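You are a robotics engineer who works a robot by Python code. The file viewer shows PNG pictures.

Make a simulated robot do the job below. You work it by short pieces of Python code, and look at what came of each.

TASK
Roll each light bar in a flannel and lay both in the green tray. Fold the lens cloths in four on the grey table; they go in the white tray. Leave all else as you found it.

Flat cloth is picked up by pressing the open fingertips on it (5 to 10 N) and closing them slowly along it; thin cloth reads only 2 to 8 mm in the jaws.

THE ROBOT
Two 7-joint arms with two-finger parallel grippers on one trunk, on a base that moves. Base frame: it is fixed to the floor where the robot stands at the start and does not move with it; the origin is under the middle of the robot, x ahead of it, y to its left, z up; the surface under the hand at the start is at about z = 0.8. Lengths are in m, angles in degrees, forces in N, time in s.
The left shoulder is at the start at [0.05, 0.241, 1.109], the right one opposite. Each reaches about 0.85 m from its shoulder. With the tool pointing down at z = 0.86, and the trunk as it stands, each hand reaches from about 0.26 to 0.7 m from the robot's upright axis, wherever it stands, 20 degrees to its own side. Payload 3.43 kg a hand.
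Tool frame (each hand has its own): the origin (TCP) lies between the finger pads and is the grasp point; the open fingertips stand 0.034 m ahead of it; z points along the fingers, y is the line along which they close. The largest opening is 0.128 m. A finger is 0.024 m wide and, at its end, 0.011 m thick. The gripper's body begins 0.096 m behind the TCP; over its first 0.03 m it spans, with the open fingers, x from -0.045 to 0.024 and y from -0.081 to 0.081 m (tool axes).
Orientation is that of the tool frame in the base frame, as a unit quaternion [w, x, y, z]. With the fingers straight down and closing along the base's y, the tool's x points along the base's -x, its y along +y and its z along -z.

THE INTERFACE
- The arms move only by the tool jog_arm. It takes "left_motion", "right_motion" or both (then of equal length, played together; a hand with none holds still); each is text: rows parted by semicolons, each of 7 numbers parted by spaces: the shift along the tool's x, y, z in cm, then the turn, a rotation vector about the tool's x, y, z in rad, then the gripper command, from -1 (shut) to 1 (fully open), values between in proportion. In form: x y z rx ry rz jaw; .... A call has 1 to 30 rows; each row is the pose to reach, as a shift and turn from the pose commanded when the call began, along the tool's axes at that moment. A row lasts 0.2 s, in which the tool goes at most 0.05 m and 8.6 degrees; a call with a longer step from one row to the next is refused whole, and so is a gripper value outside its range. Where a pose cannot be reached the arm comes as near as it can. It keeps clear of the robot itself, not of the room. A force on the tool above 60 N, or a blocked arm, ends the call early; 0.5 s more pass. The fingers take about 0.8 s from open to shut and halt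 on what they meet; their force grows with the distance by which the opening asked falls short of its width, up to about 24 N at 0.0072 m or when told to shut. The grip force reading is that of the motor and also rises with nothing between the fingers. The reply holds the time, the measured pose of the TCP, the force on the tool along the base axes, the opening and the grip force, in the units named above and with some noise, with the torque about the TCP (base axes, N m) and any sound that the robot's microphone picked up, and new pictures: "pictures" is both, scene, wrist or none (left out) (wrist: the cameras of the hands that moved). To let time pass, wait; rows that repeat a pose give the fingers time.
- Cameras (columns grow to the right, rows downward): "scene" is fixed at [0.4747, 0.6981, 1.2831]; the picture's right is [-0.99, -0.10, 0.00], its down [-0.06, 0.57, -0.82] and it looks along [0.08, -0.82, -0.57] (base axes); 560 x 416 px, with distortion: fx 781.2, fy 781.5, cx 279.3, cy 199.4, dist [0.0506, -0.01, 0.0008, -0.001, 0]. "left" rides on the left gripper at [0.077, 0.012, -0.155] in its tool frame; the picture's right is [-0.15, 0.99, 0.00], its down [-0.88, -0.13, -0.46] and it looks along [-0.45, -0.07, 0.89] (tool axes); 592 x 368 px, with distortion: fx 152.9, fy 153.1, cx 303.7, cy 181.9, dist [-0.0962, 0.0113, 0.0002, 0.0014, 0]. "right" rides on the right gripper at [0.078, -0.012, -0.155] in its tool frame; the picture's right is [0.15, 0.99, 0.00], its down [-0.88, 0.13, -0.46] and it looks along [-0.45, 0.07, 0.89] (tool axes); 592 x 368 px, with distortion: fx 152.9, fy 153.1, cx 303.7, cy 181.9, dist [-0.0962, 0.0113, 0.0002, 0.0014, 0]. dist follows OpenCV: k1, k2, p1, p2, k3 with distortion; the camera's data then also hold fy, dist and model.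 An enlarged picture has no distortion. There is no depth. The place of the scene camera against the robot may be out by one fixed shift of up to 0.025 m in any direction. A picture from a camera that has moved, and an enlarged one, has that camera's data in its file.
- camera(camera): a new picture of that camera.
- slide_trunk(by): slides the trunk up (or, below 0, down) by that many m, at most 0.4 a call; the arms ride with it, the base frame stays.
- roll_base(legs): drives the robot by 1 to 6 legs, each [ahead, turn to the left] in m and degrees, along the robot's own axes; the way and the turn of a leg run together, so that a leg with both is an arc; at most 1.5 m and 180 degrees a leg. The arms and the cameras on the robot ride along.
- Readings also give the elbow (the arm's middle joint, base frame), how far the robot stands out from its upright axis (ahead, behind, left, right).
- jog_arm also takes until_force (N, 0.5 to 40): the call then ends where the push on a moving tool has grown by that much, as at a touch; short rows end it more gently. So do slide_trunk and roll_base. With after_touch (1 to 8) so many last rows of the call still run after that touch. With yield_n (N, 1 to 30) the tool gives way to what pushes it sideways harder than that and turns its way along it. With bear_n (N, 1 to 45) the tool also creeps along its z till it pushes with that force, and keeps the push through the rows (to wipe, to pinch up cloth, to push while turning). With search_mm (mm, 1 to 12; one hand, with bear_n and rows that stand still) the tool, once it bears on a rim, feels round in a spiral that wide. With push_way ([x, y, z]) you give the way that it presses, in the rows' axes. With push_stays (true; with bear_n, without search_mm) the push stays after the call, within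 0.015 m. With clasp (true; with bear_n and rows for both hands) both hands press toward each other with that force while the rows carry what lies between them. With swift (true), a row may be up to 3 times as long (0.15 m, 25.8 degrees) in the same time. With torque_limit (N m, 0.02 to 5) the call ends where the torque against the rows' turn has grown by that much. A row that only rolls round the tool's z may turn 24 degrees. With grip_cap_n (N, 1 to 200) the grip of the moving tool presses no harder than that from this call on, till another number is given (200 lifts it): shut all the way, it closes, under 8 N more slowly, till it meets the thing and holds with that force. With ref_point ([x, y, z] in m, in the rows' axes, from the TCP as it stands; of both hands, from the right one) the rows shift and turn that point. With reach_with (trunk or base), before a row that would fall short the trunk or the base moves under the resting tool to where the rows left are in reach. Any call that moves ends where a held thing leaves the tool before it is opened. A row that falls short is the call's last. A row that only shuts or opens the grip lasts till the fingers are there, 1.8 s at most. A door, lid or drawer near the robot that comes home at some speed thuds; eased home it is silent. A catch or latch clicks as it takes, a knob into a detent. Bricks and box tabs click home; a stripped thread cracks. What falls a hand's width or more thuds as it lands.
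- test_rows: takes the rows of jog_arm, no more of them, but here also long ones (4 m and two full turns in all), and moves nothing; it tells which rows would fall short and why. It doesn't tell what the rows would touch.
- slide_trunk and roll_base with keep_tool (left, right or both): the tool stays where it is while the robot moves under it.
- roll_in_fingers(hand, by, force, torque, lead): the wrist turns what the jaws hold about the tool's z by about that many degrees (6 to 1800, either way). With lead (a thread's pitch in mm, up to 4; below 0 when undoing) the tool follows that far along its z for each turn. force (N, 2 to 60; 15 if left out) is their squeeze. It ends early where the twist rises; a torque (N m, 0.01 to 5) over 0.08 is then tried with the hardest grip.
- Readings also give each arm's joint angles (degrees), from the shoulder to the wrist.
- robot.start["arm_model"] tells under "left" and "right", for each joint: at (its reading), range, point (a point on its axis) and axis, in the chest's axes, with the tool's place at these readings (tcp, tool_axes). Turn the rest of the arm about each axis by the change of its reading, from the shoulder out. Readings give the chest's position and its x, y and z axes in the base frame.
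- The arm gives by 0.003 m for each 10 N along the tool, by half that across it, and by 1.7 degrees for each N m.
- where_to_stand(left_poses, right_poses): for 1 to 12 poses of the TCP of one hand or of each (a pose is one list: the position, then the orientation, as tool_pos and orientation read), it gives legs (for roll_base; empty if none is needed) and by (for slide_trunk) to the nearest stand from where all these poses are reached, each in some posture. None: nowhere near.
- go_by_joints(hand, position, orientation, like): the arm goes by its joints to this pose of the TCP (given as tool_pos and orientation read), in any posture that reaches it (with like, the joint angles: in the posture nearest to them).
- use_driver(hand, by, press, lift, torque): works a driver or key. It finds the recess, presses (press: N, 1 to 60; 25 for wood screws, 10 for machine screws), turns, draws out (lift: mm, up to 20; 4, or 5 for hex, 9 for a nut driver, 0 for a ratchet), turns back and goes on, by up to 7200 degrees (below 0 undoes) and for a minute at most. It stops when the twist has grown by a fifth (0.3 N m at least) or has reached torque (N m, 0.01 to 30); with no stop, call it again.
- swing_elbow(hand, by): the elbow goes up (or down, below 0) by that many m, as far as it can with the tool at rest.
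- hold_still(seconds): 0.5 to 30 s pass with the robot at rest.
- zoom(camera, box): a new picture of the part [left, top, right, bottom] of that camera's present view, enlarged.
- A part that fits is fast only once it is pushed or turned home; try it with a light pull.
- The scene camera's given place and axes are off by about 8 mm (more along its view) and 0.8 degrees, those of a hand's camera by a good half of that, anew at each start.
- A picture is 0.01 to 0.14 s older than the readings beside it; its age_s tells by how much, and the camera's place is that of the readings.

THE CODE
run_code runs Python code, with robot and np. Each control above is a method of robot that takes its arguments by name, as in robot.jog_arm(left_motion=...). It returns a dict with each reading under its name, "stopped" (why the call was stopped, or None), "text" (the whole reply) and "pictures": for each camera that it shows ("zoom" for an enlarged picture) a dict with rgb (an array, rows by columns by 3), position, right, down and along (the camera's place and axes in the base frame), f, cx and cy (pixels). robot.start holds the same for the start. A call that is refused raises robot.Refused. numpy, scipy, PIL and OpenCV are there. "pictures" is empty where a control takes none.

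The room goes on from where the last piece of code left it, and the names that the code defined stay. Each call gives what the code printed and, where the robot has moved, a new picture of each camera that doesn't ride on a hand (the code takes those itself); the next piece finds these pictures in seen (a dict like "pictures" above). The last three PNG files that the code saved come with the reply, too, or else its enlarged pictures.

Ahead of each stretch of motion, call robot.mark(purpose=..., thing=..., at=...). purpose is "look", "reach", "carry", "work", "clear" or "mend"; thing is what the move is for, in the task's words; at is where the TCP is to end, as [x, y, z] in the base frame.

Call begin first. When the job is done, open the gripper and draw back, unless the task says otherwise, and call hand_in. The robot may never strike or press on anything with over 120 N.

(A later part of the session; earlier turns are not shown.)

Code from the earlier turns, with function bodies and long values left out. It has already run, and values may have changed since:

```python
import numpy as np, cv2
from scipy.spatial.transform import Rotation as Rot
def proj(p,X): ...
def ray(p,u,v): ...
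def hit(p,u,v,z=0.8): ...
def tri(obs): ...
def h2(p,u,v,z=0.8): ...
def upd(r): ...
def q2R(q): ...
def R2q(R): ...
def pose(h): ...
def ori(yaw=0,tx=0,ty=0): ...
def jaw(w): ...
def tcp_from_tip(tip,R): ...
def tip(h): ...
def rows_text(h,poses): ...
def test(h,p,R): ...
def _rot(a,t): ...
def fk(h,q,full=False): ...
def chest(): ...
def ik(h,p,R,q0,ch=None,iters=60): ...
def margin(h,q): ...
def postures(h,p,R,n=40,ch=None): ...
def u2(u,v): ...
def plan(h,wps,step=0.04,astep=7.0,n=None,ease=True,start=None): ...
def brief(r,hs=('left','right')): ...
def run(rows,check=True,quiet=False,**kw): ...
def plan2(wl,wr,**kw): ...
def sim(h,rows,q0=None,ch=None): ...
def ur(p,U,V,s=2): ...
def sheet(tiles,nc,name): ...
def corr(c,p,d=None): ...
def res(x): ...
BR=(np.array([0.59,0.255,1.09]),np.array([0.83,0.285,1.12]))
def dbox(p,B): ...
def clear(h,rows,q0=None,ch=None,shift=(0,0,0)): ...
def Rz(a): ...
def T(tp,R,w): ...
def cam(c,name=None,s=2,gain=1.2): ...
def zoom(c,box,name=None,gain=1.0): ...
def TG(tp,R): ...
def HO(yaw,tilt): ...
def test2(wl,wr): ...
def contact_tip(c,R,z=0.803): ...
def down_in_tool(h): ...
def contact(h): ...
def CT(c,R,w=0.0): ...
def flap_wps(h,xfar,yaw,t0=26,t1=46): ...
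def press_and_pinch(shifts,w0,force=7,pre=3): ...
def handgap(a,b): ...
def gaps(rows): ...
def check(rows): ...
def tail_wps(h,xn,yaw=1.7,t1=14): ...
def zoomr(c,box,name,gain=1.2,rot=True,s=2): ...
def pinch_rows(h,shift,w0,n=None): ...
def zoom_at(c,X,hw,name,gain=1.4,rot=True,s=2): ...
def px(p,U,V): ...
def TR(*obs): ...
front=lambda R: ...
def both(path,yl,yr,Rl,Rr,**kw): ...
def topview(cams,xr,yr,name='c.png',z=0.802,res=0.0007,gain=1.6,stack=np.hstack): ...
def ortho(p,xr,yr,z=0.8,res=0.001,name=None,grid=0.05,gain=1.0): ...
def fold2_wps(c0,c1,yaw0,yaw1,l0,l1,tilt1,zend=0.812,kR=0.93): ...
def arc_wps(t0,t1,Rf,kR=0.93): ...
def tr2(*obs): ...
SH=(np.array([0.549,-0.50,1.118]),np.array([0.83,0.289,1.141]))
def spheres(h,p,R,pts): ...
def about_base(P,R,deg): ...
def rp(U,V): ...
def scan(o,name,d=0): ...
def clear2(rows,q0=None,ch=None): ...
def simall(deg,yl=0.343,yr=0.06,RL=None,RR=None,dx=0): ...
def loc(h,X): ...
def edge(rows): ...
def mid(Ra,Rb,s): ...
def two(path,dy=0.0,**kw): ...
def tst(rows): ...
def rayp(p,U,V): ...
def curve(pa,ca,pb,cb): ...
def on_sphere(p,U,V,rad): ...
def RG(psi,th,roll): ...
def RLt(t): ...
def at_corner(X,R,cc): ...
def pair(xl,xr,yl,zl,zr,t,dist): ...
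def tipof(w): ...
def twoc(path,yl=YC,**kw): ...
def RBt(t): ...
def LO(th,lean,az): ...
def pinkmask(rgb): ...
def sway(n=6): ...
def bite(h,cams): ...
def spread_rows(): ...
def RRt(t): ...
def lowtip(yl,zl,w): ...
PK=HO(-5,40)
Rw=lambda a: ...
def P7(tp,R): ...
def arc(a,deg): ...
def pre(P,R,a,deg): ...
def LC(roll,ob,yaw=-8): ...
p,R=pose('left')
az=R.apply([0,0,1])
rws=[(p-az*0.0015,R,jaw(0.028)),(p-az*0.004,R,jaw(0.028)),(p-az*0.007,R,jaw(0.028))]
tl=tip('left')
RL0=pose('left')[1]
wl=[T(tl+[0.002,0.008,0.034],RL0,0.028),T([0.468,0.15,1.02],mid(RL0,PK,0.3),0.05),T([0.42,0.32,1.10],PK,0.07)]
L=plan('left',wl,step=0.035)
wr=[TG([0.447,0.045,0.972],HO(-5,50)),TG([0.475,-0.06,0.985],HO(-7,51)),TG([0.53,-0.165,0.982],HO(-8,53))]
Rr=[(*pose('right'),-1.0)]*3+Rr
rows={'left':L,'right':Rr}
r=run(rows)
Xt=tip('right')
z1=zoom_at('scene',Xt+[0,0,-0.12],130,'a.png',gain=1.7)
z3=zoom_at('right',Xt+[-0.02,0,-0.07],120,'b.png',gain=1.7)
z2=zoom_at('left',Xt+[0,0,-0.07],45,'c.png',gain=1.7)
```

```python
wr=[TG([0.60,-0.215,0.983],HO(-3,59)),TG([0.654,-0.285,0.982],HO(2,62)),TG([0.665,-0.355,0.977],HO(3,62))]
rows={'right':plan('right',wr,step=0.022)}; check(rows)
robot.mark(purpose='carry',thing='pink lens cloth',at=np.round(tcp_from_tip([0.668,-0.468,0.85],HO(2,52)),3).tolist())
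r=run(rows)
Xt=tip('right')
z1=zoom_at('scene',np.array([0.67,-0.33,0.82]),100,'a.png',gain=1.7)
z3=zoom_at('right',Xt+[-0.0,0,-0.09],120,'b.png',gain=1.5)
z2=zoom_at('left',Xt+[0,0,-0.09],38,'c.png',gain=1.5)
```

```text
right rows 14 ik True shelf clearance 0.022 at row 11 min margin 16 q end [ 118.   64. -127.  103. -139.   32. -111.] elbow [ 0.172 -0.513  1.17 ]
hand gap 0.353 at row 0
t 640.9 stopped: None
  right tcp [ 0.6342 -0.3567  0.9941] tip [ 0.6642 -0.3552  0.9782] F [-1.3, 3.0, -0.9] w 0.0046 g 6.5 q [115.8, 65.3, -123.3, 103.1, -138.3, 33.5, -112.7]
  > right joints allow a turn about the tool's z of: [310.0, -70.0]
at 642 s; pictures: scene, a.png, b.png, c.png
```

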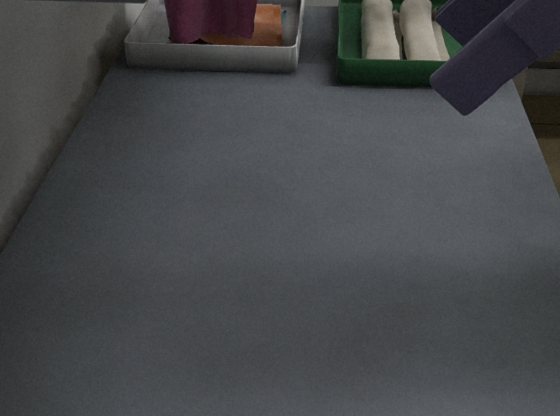

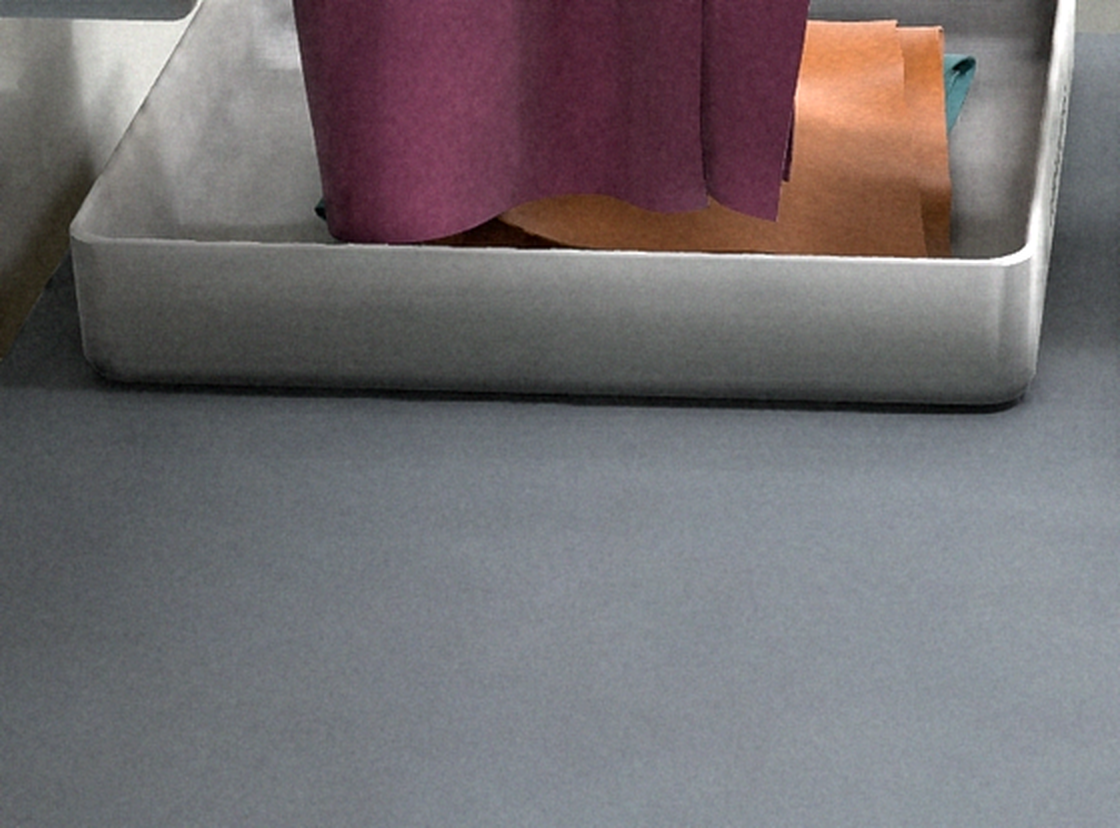

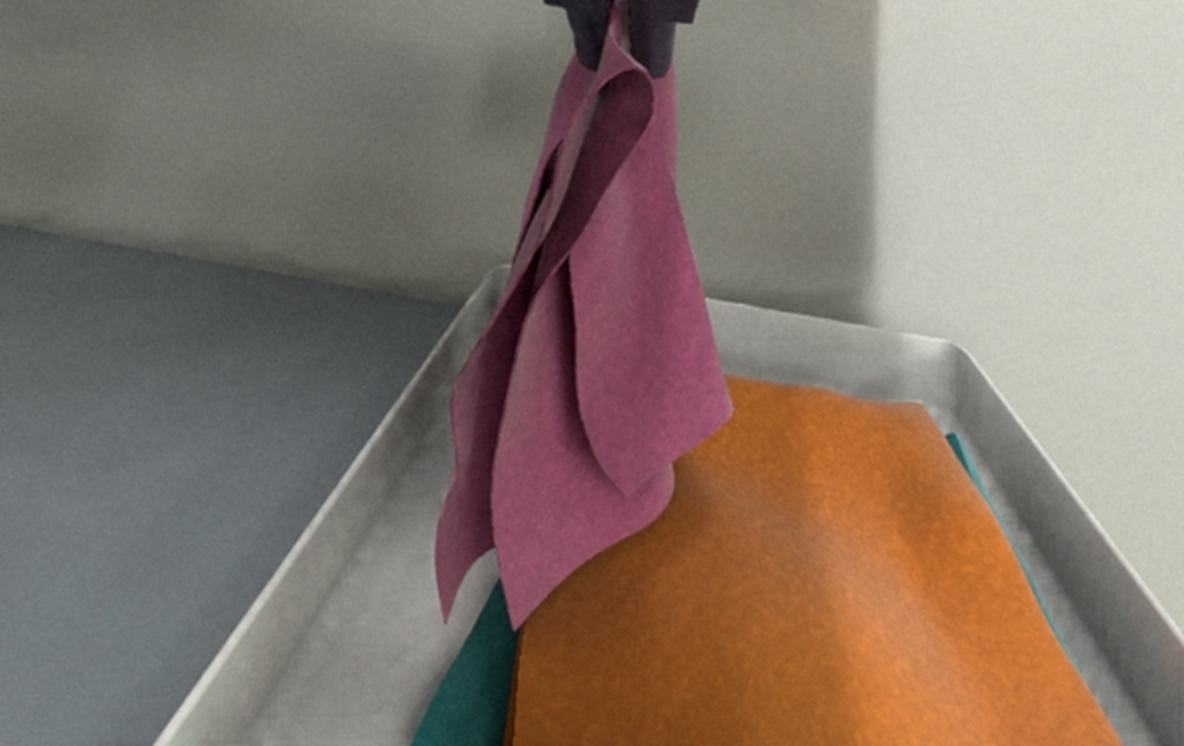

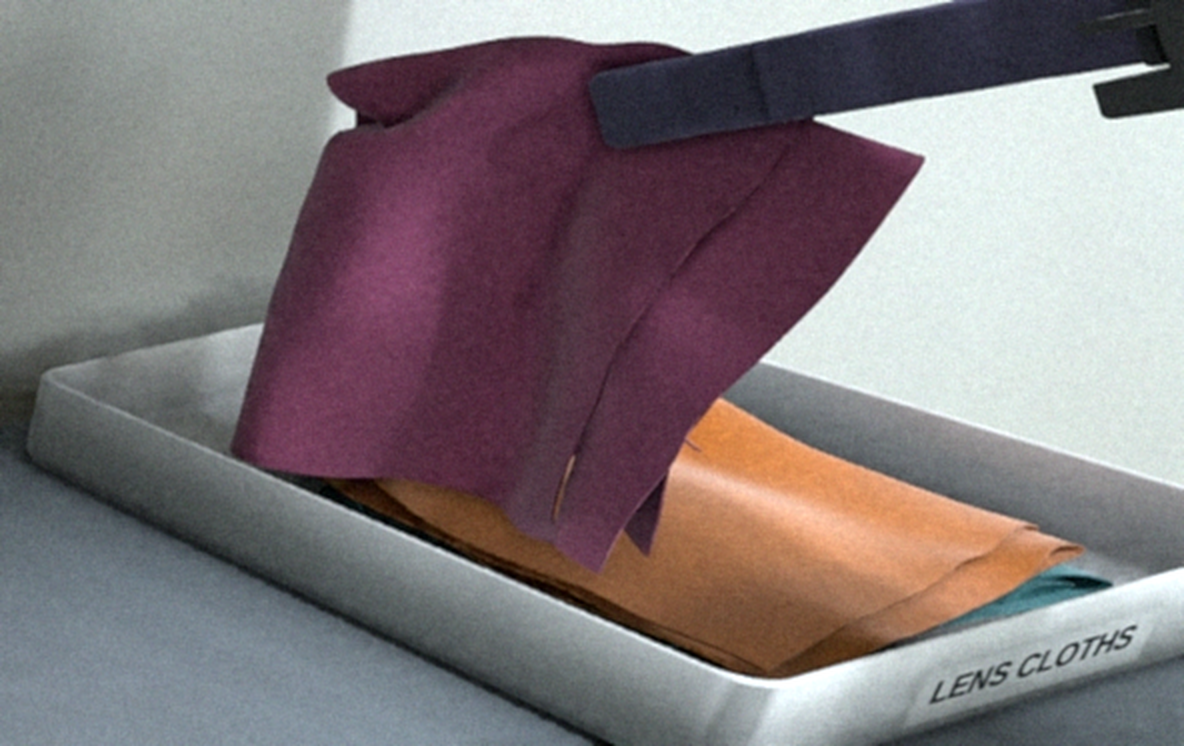

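```python
print('L2',TR((z3,446,623),(z2,598,573),(z1,776,219)),'L3',TR((z3,515,630),(z2,648,555),(z1,789,180)),'far',TR((z2,235,452),(z1,335,236)))
def HR(yaw,tilt,roll): return Rz(yaw)*Rot.from_euler('x',roll,degrees=True)*ori(0,tilt,0)
wr=[TG([0.665,-0.388,0.957],HR(3,60,3)),TG([0.665,-0.418,0.927],HR(3,57,7)),TG([0.665,-0.44,0.90],HR(3,54,11))]
rows={'right':plan('right',wr,step=0.016)}; check(rows)
r=run(rows)
Xt=tip('right')
z1=zoom_at('scene',np.array([0.67,-0.33,0.82]),100,'a.png',gain=1.7)
z3=zoom_at('right',np.array([0.66,-0.39,0.86]),110,'b.png',gain=1.4)
z2=zoom_at('left',np.array([0.66,-0.39,0.86]),32,'c.png',gain=1.5)
```

```text
L2 (array([ 0.6151, -0.3336,  0.8324]), np.float64(1.8)) L3 (array([ 0.6141, -0.3511,  0.8359]), np.float64(2.4)) far (array([ 0.7259, -0.3216,  0.8265]), np.float64(1.1))
right rows 10 ik True shelf clearance 0.025 at row 0 min margin 8 q end [ 114.   67. -133.   83.  -79.   16. -164.] elbow [ 0.166 -0.519  1.152]
hand gap 0.577 at row 0
t 644.8 stopped: None
  right tcp [ 0.6383 -0.4455  0.92  ] tip [ 0.6656 -0.4404  0.9004] F [-1.2, 1.5, -0.3] w 0.0046 g 6.8 q [105.3, 68.9, -120.3, 83.4, -86.2, 20.2, -162.3]
  > right joints allow a turn about the tool's z of: [350.0, -10.0]
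at 645 s; pictures: scene, a.png, b.png, c.png
```

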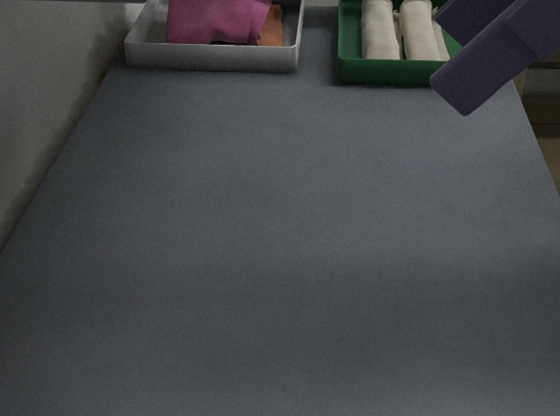

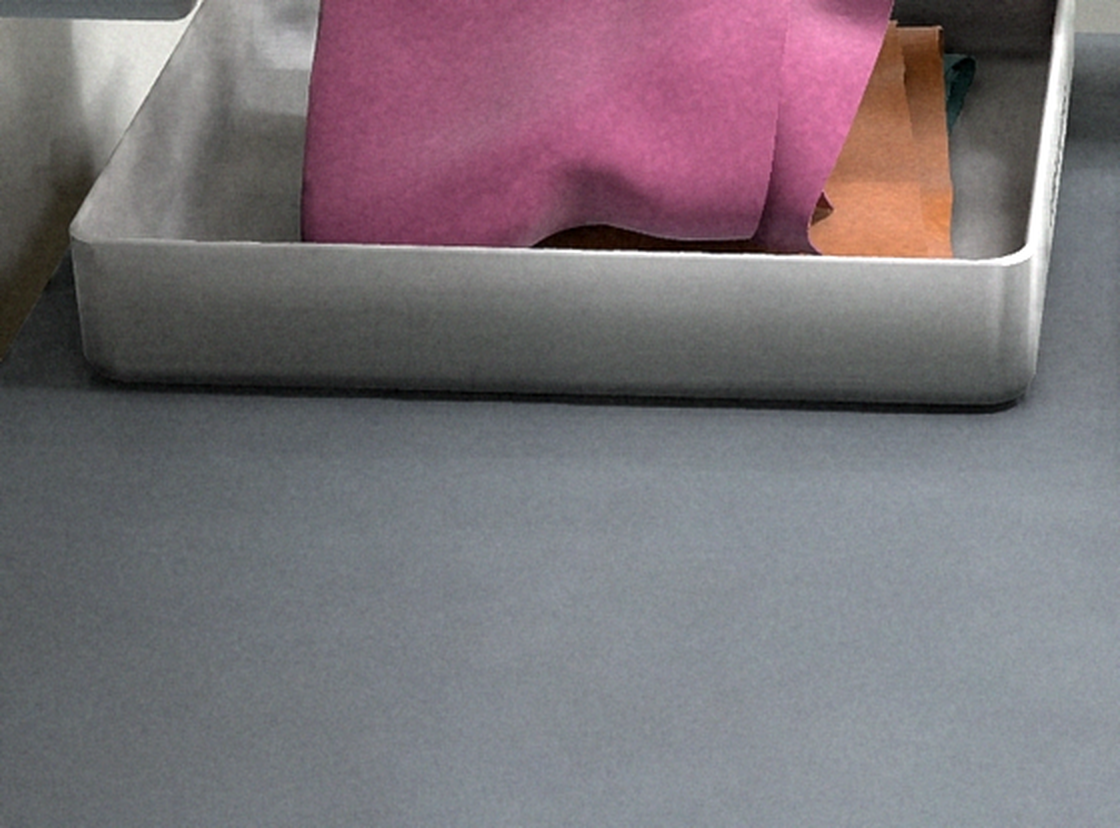

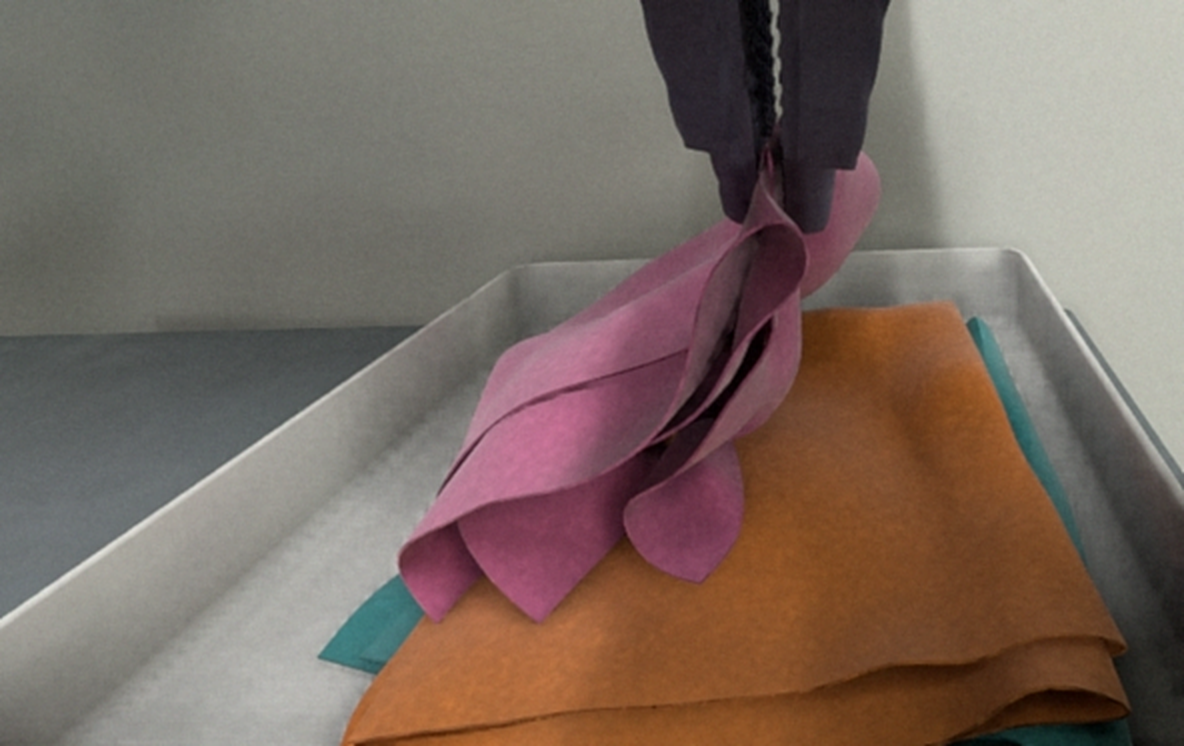

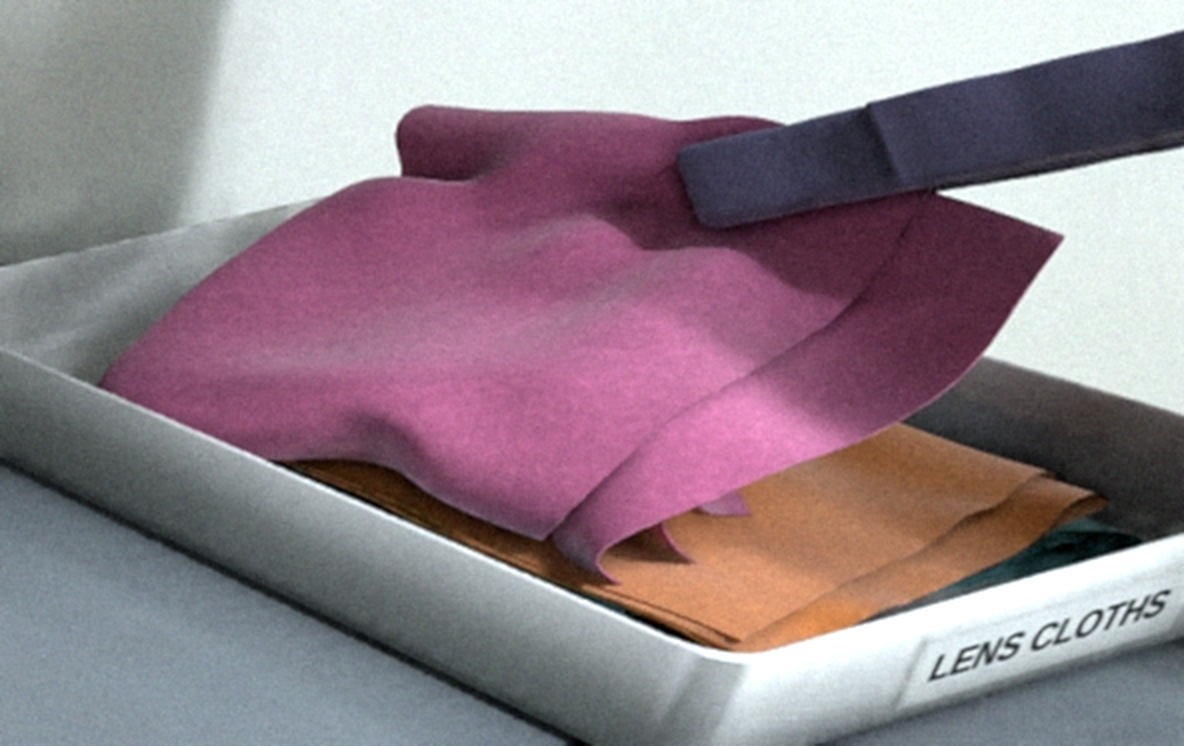

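```python
print('L2',TR((z3,437,622),(z2,618,582)),'L3',TR((z3,540,622),(z2,693,562)),'L4',TR((z3,700,582),(z2,750,513)))
wr=[TG([0.664,-0.432,0.935],HR(3,58,5)),TG([0.663,-0.436,0.972],HR(2,63,1)),TG([0.662,-0.465,0.988],HR(1,66,0)),TG([0.662,-0.503,0.988],HR(0,66,0))]
rows={'right':plan('right',wr,step=0.02)}; check(rows); tst(rows)
o=sim('right',rows['right'])
w2=[TG([0.664,-0.497,0.968],HR(0,63,0)),TG([0.665,-0.45,0.945],HR(0,60,0)),TG([0.665,-0.405,0.912],HR(0,57,-3)),TG([0.665,-0.37,0.88],HR(0,54,-10)),TG([0.665,-0.345,0.85],HR(0,50,-20))]
r2=plan('right',w2,step=0.016,start=rows['right'][-1]); clear('right',r2,q0=o[-1][0]); tst({'right':r2[::2]})
print(SH,BR)
```

```text
L2 (array([ 0.6079, -0.3597,  0.8134]), np.float64(1.4)) L3 (array([ 0.6077, -0.3855,  0.8148]), np.float64(0.9)) L4 (array([ 0.6179, -0.4206,  0.818 ]), np.float64(0.8))
right rows 9 ik True shelf clearance 0.028 at row 5 min margin 16 q end [ 115.   77. -122.   89. -115.   19. -146.] elbow [ 0.119 -0.538  1.136]
hand gap 0.652 at row 3
every row is in reach
right rows 17 ik True shelf clearance 0.030 at row 0 min margin 17 q end [ 100.   49. -121.   96. -147.   53. -111.] elbow [ 0.249 -0.464  1.134]
every row is in reach
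(array([ 0.549, -0.5  ,  1.118]), array([0.83 , 0.289, 1.141])) (array([0.59 , 0.255, 1.09 ]), array([0.83 , 0.285, 1.12 ]))
at 645 s; pictures: scene
```

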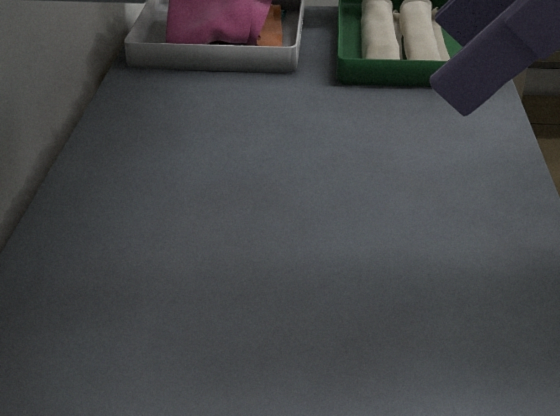

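```python
robot.mark(purpose='mend',thing='pink lens cloth: lay it anew without curled corners',at=np.round(w2[-1][0],3).tolist())
r=run(rows)
Xt=tip('right')
z1=zoom_at('scene',np.array([0.67,-0.33,0.82]),100,'a.png',gain=1.7)
z3=zoom_at('right',Xt+[-0.0,0,-0.10],120,'b.png',gain=1.3)
z2=zoom_at('left',Xt+[0,0.02,-0.10],34,'c.png',gain=1.4)
```

```text
t 647.2 stopped: None
  right tcp [ 0.6315 -0.5036  1.0015] tip [ 0.6626 -0.5033  0.9877] F [0.2, 1.8, -1.0] w 0.0046 g 7.0 q [111.6, 77.2, -118.1, 88.7, -112.7, 19.4, -149.5]
  > right joints allow a turn about the tool's z of: [330.0, -40.0]
at 648 s; pictures: scene, a.png, b.png, c.png
```

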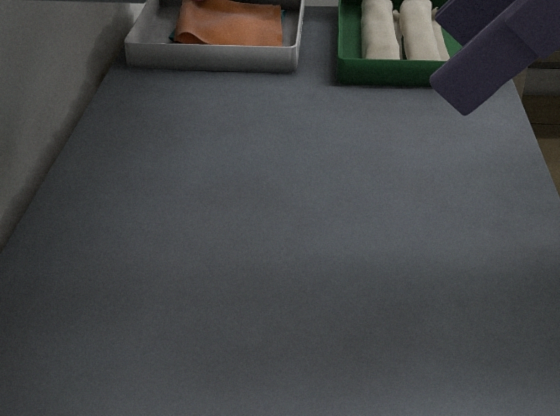

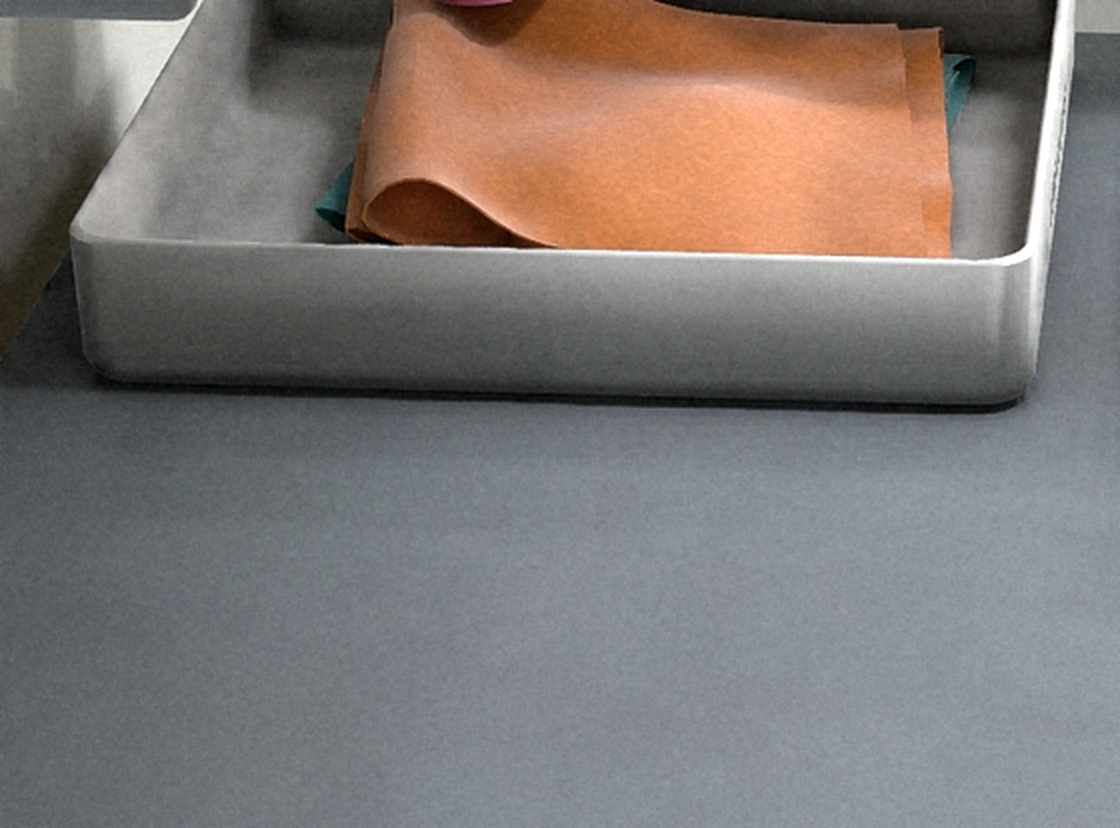

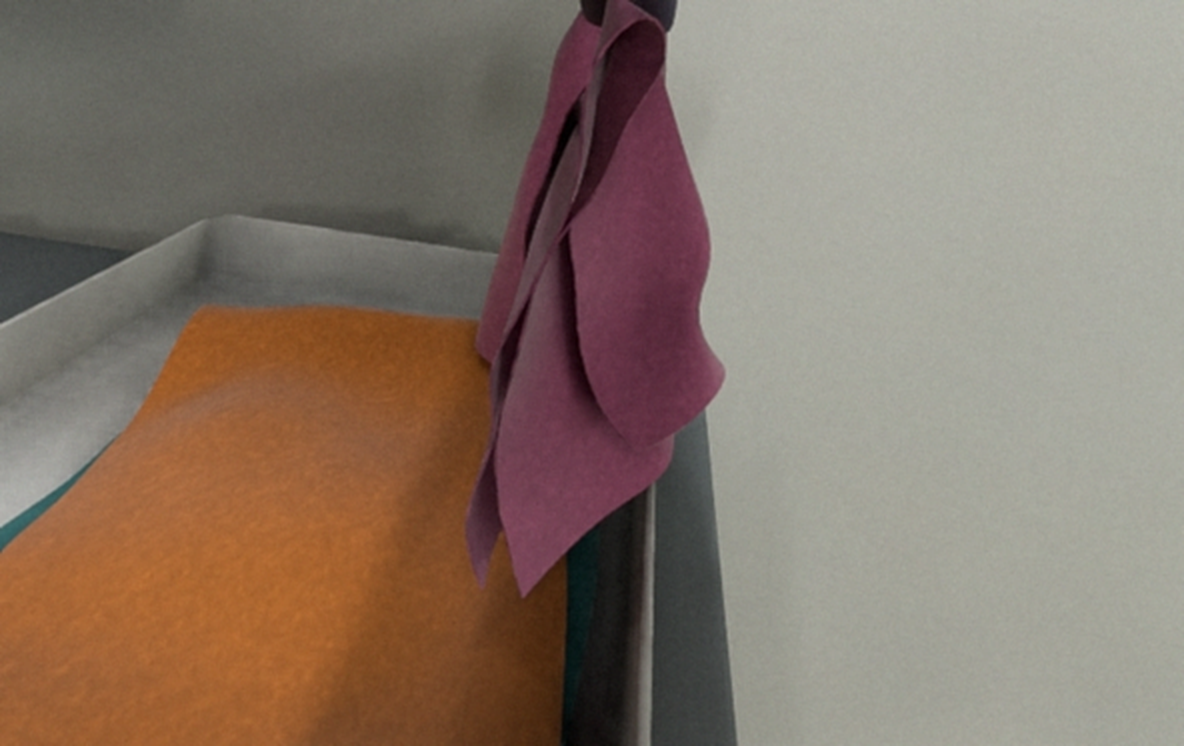

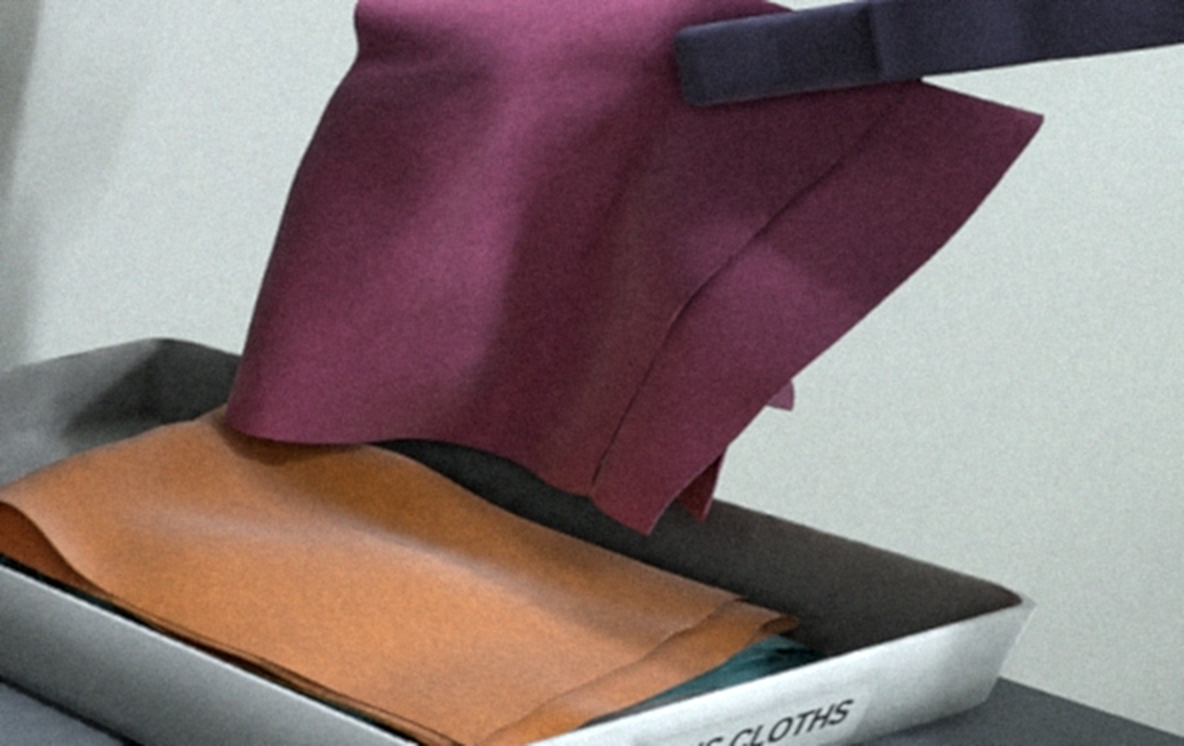

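```python
print(Xt)
print('L2',TR((z3,483,588),(z2,648,533)),'L3',TR((z3,523,597),(z2,704,520)),'L4',TR((z3,638,449),(z2,792,410)),'far',TR((z3,482,352),(z2,230,424)))
print('rim -y',hit(z3,*px(z3,648,600),0.84),hit(z3,*px(z3,645,740),0.84))
print('orange near crease corner',TR((z2,796,622),(z1,941,32)),'outer',TR((z2,745,597),(z1,898,26)))
print('L3 bulge at z .86',hit(z3,*px(z3,672,455),0.85),'L4 bulge',hit(z3,*px(z3,724,375),0.87))
```

```text
[ 0.6626 -0.5033  0.9877]
L2 (array([ 0.6209, -0.487 ,  0.8397]), np.float64(1.7)) L3 (array([ 0.6151, -0.4978,  0.8454]), np.float64(2.0)) L4 (array([ 0.6178, -0.5203,  0.8806]), np.float64(0.5)) far (array([ 0.7196, -0.4555,  0.8383]), np.float64(6.6))
rim -y [ 0.6253 -0.5276  0.84  ] [ 0.5969 -0.5286  0.84  ]
orange near crease corner (array([ 0.5919, -0.5097,  0.8166]), np.float64(1.7)) outer (array([ 0.6043, -0.5091,  0.8187]), np.float64(2.7))
L3 bulge at z .86 [ 0.6601 -0.5316  0.85  ] L4 bulge [ 0.6702 -0.5456  0.87  ]
at 648 s; pictures: none, as the robot has not moved
```

```python
rows={'right':plan('right',[TG([0.662,-0.507,0.999],HR(0,67,0))],step=0.008)}; check(rows)
r=run(rows)
Xt=tip('right')
z3=zoom_at('right',Xt+[-0.0,0,-0.10],120,'b.png',gain=1.3)
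z2=zoom_at('left',Xt+[0,0.02,-0.10],34,'c.png',gain=1.4)
```

```text
right rows 3 ik True shelf clearance 0.020 at row 2 min margin 22 q end [ 112.   78. -118.   89. -113.   20. -149.] elbow [ 0.116 -0.54   1.132]
hand gap 0.712 at row 0
t 649.1 stopped: None
  right tcp [ 0.6306 -0.5061  1.0126] tip [ 0.6618 -0.5062  0.9991] F [-2.3, 1.4, -3.0] w 0.0046 g 6.8 q [112.5, 77.7, -117.3, 89.1, -113.2, 20.8, -149.7]
  > right joints allow a turn about the tool's z of: [330.0, -40.0]
at 650 s; pictures: scene, b.png, c.png
```

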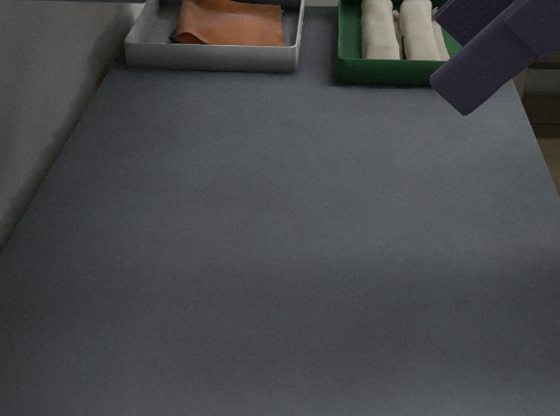

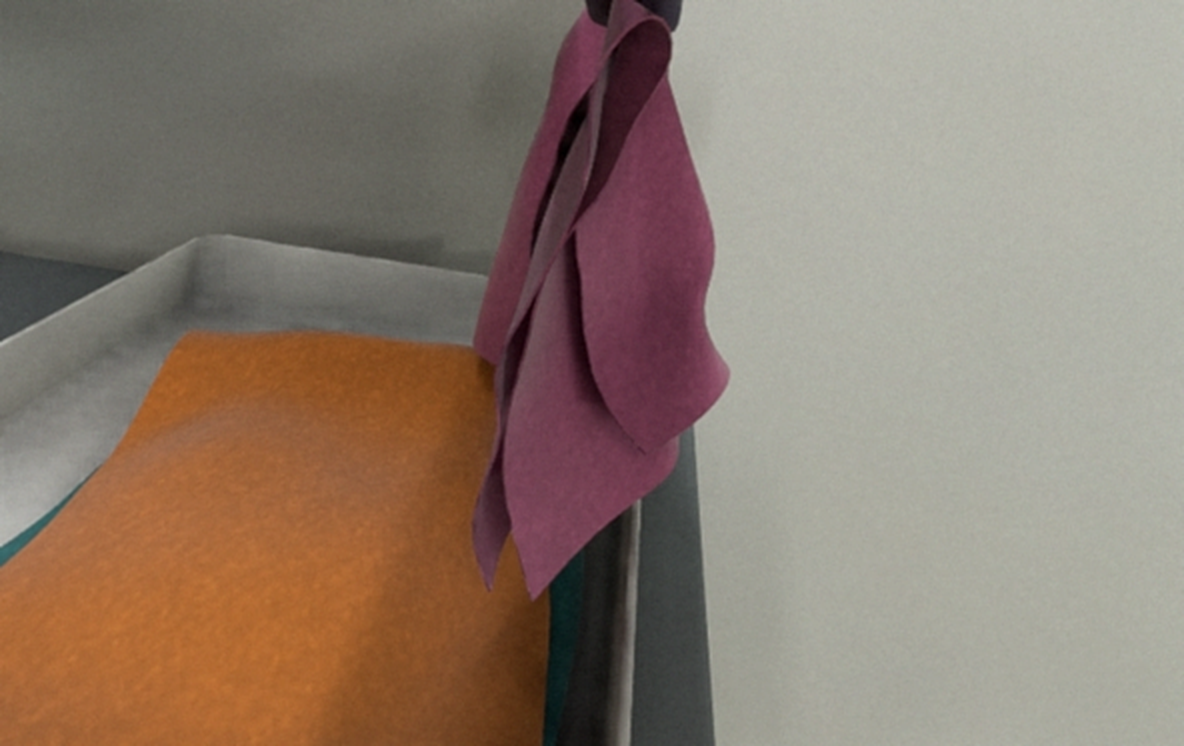

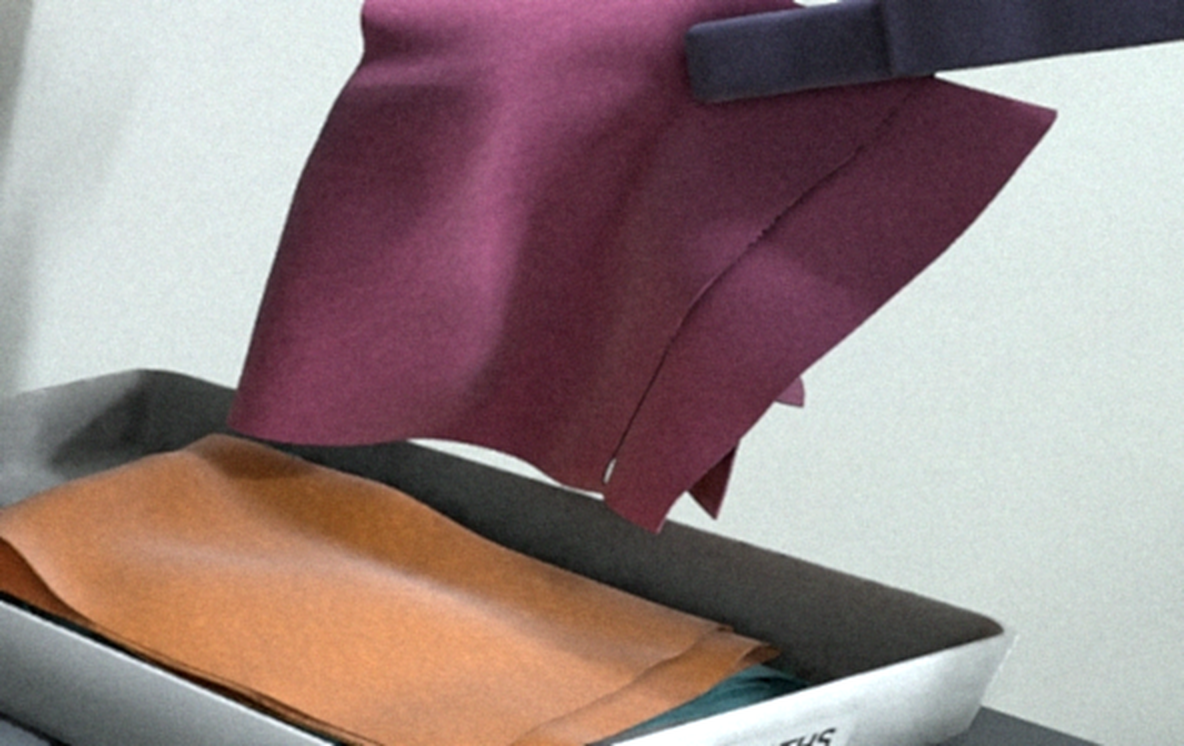

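```python
wr=[TG([0.660,-0.545,0.997],HR(-8,67,0)),TG([0.658,-0.571,0.984],HR(-12,66,0)),TG([0.658,-0.566,0.965],HR(-11,65,0)),TG([0.661,-0.528,0.958],HR(-7,63,0)),TG([0.664,-0.475,0.95],HR(-3,61,0)),TG([0.665,-0.425,0.932],HR(-1,59,-2)),TG([0.666,-0.39,0.905],HR(0,56,-6))]
rows={'right':plan('right',wr,step=0.017)}; check(rows)
robot.mark(purpose='carry',thing='pink lens cloth',at=np.round(tcp_from_tip([0.666,-0.348,0.852],HR(0,51,-20)),3).tolist())
r=run(rows)
Xt=tip('right')
z1=zoom_at('scene',np.array([0.67,-0.33,0.82]),100,'a.png',gain=1.7)
z3=zoom_at('right',np.array([0.66,-0.44,0.86]),110,'b.png',gain=1.3)
z2=zoom_at('left',np.array([0.66,-0.43,0.86]),32,'c.png',gain=1.4)
```

```text
right rows 19 ik True shelf clearance 0.019 at row 0 min margin 24 q end [ 102.   64. -116.   98. -140.   37. -118.] elbow [ 0.186 -0.511  1.133]
hand gap 0.592 at row 18
t 654.1 stopped: None
  right tcp [ 0.6384 -0.3878  0.9234] tip [ 0.6667 -0.3897  0.9046] F [-0.5, -0.7, 0.4] w 0.0046 g 6.6 q [103.8, 63.7, -117.7, 97.5, -140.6, 36.7, -116.6]
  > right joints allow a turn about the tool's z of: [360.0, -70.0]
at 654 s; pictures: scene, a.png, b.png, c.png
```

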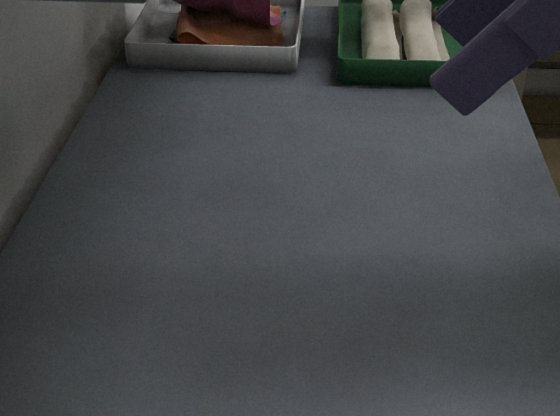

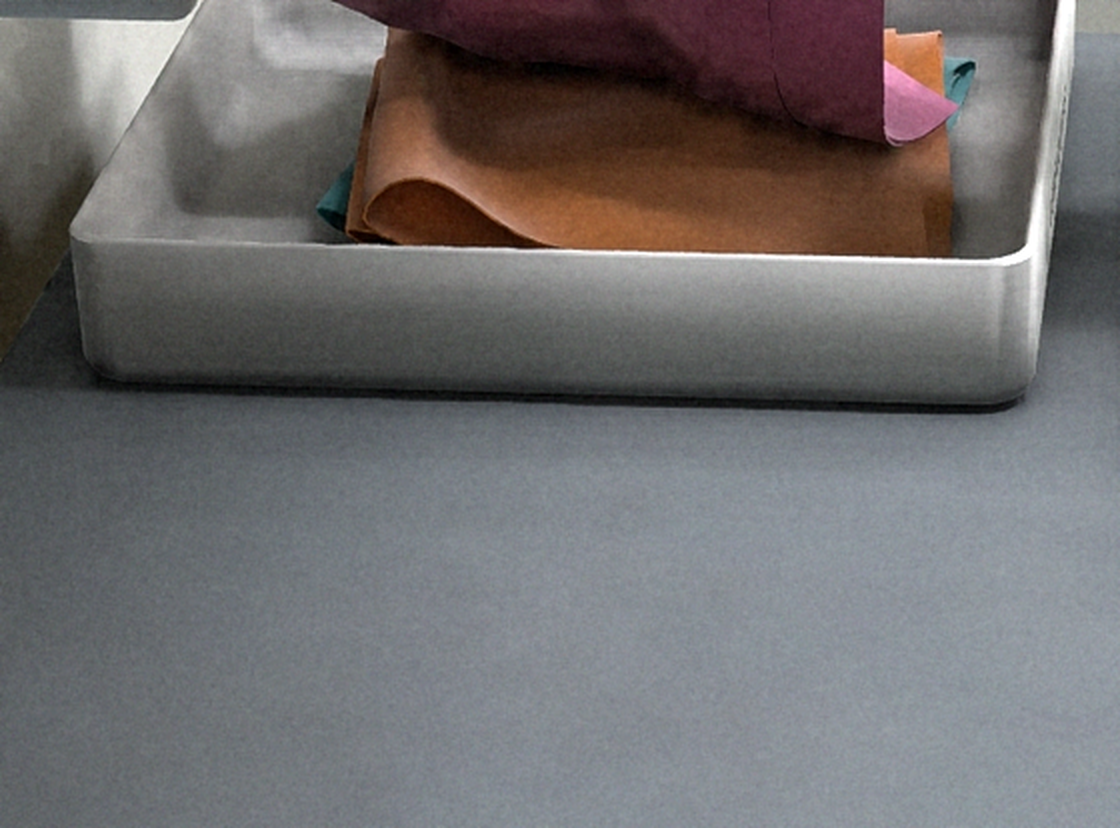

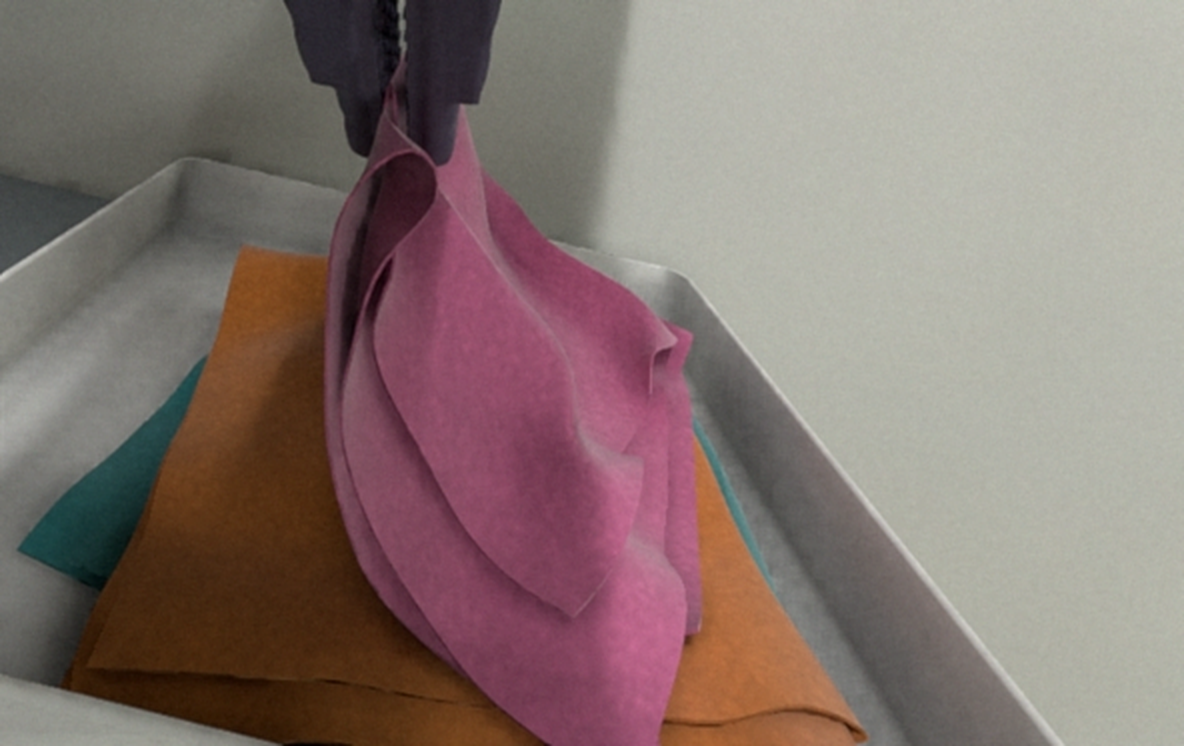

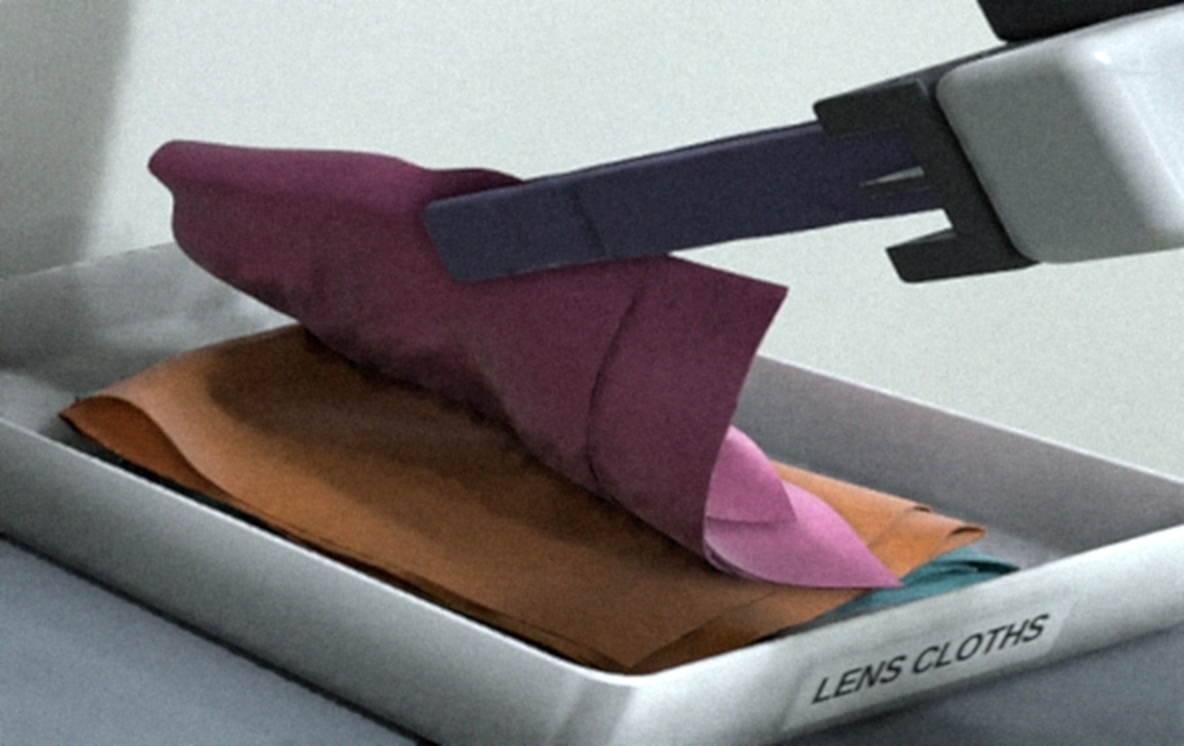

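```python
print('L3',TR((z2,900,586),(z1,960,105)),'L4',TR((z2,795,519),(z3,574,617)),'far',hit(z3,*px(z3,692,337),0.835))
RFN=HR(-7,51,-22)
wr=[TG([0.667,-0.366,0.878],HR(-4,53,-14)),TG([0.668,-0.349,0.852],RFN)]
rows={'right':plan('right',wr,step=0.014)}; check(rows)
r=run(rows)
Xt=tip('right')
z1=zoom_at('scene',np.array([0.67,-0.33,0.82]),100,'a.png',gain=1.7)
z3=zoom_at('right',np.array([0.64,-0.41,0.84]),130,'b.png',gain=1.3)
z2=zoom_at('left',np.array([0.66,-0.40,0.85]),32,'c.png',gain=1.4)
```

```text
L3 (array([ 0.5814, -0.4593,  0.8145]), np.float64(1.3)) L4 (array([ 0.6002, -0.4458,  0.8292]), np.float64(2.1)) far [ 0.7326 -0.5079  0.835 ]
right rows 7 ik True shelf clearance 0.069 at row 0 min margin 17 q end [  98.   45. -120.   94. -147.   61. -107.] elbow [ 0.265 -0.447  1.13 ]
hand gap 0.495 at row 6
t 656.0 stopped: None
  right tcp [ 0.6427 -0.3385  0.8723] tip [ 0.6681 -0.3498  0.8527] F [-0.7, -1.4, 0.7] w 0.0044 g 6.5 q [97.6, 45.3, -119.0, 94.4, -147.4, 61.7, -107.4]
  > right joints allow a turn about the tool's z of: [310.0, -80.0]
at 656 s; pictures: scene, a.png, b.png, c.png
```

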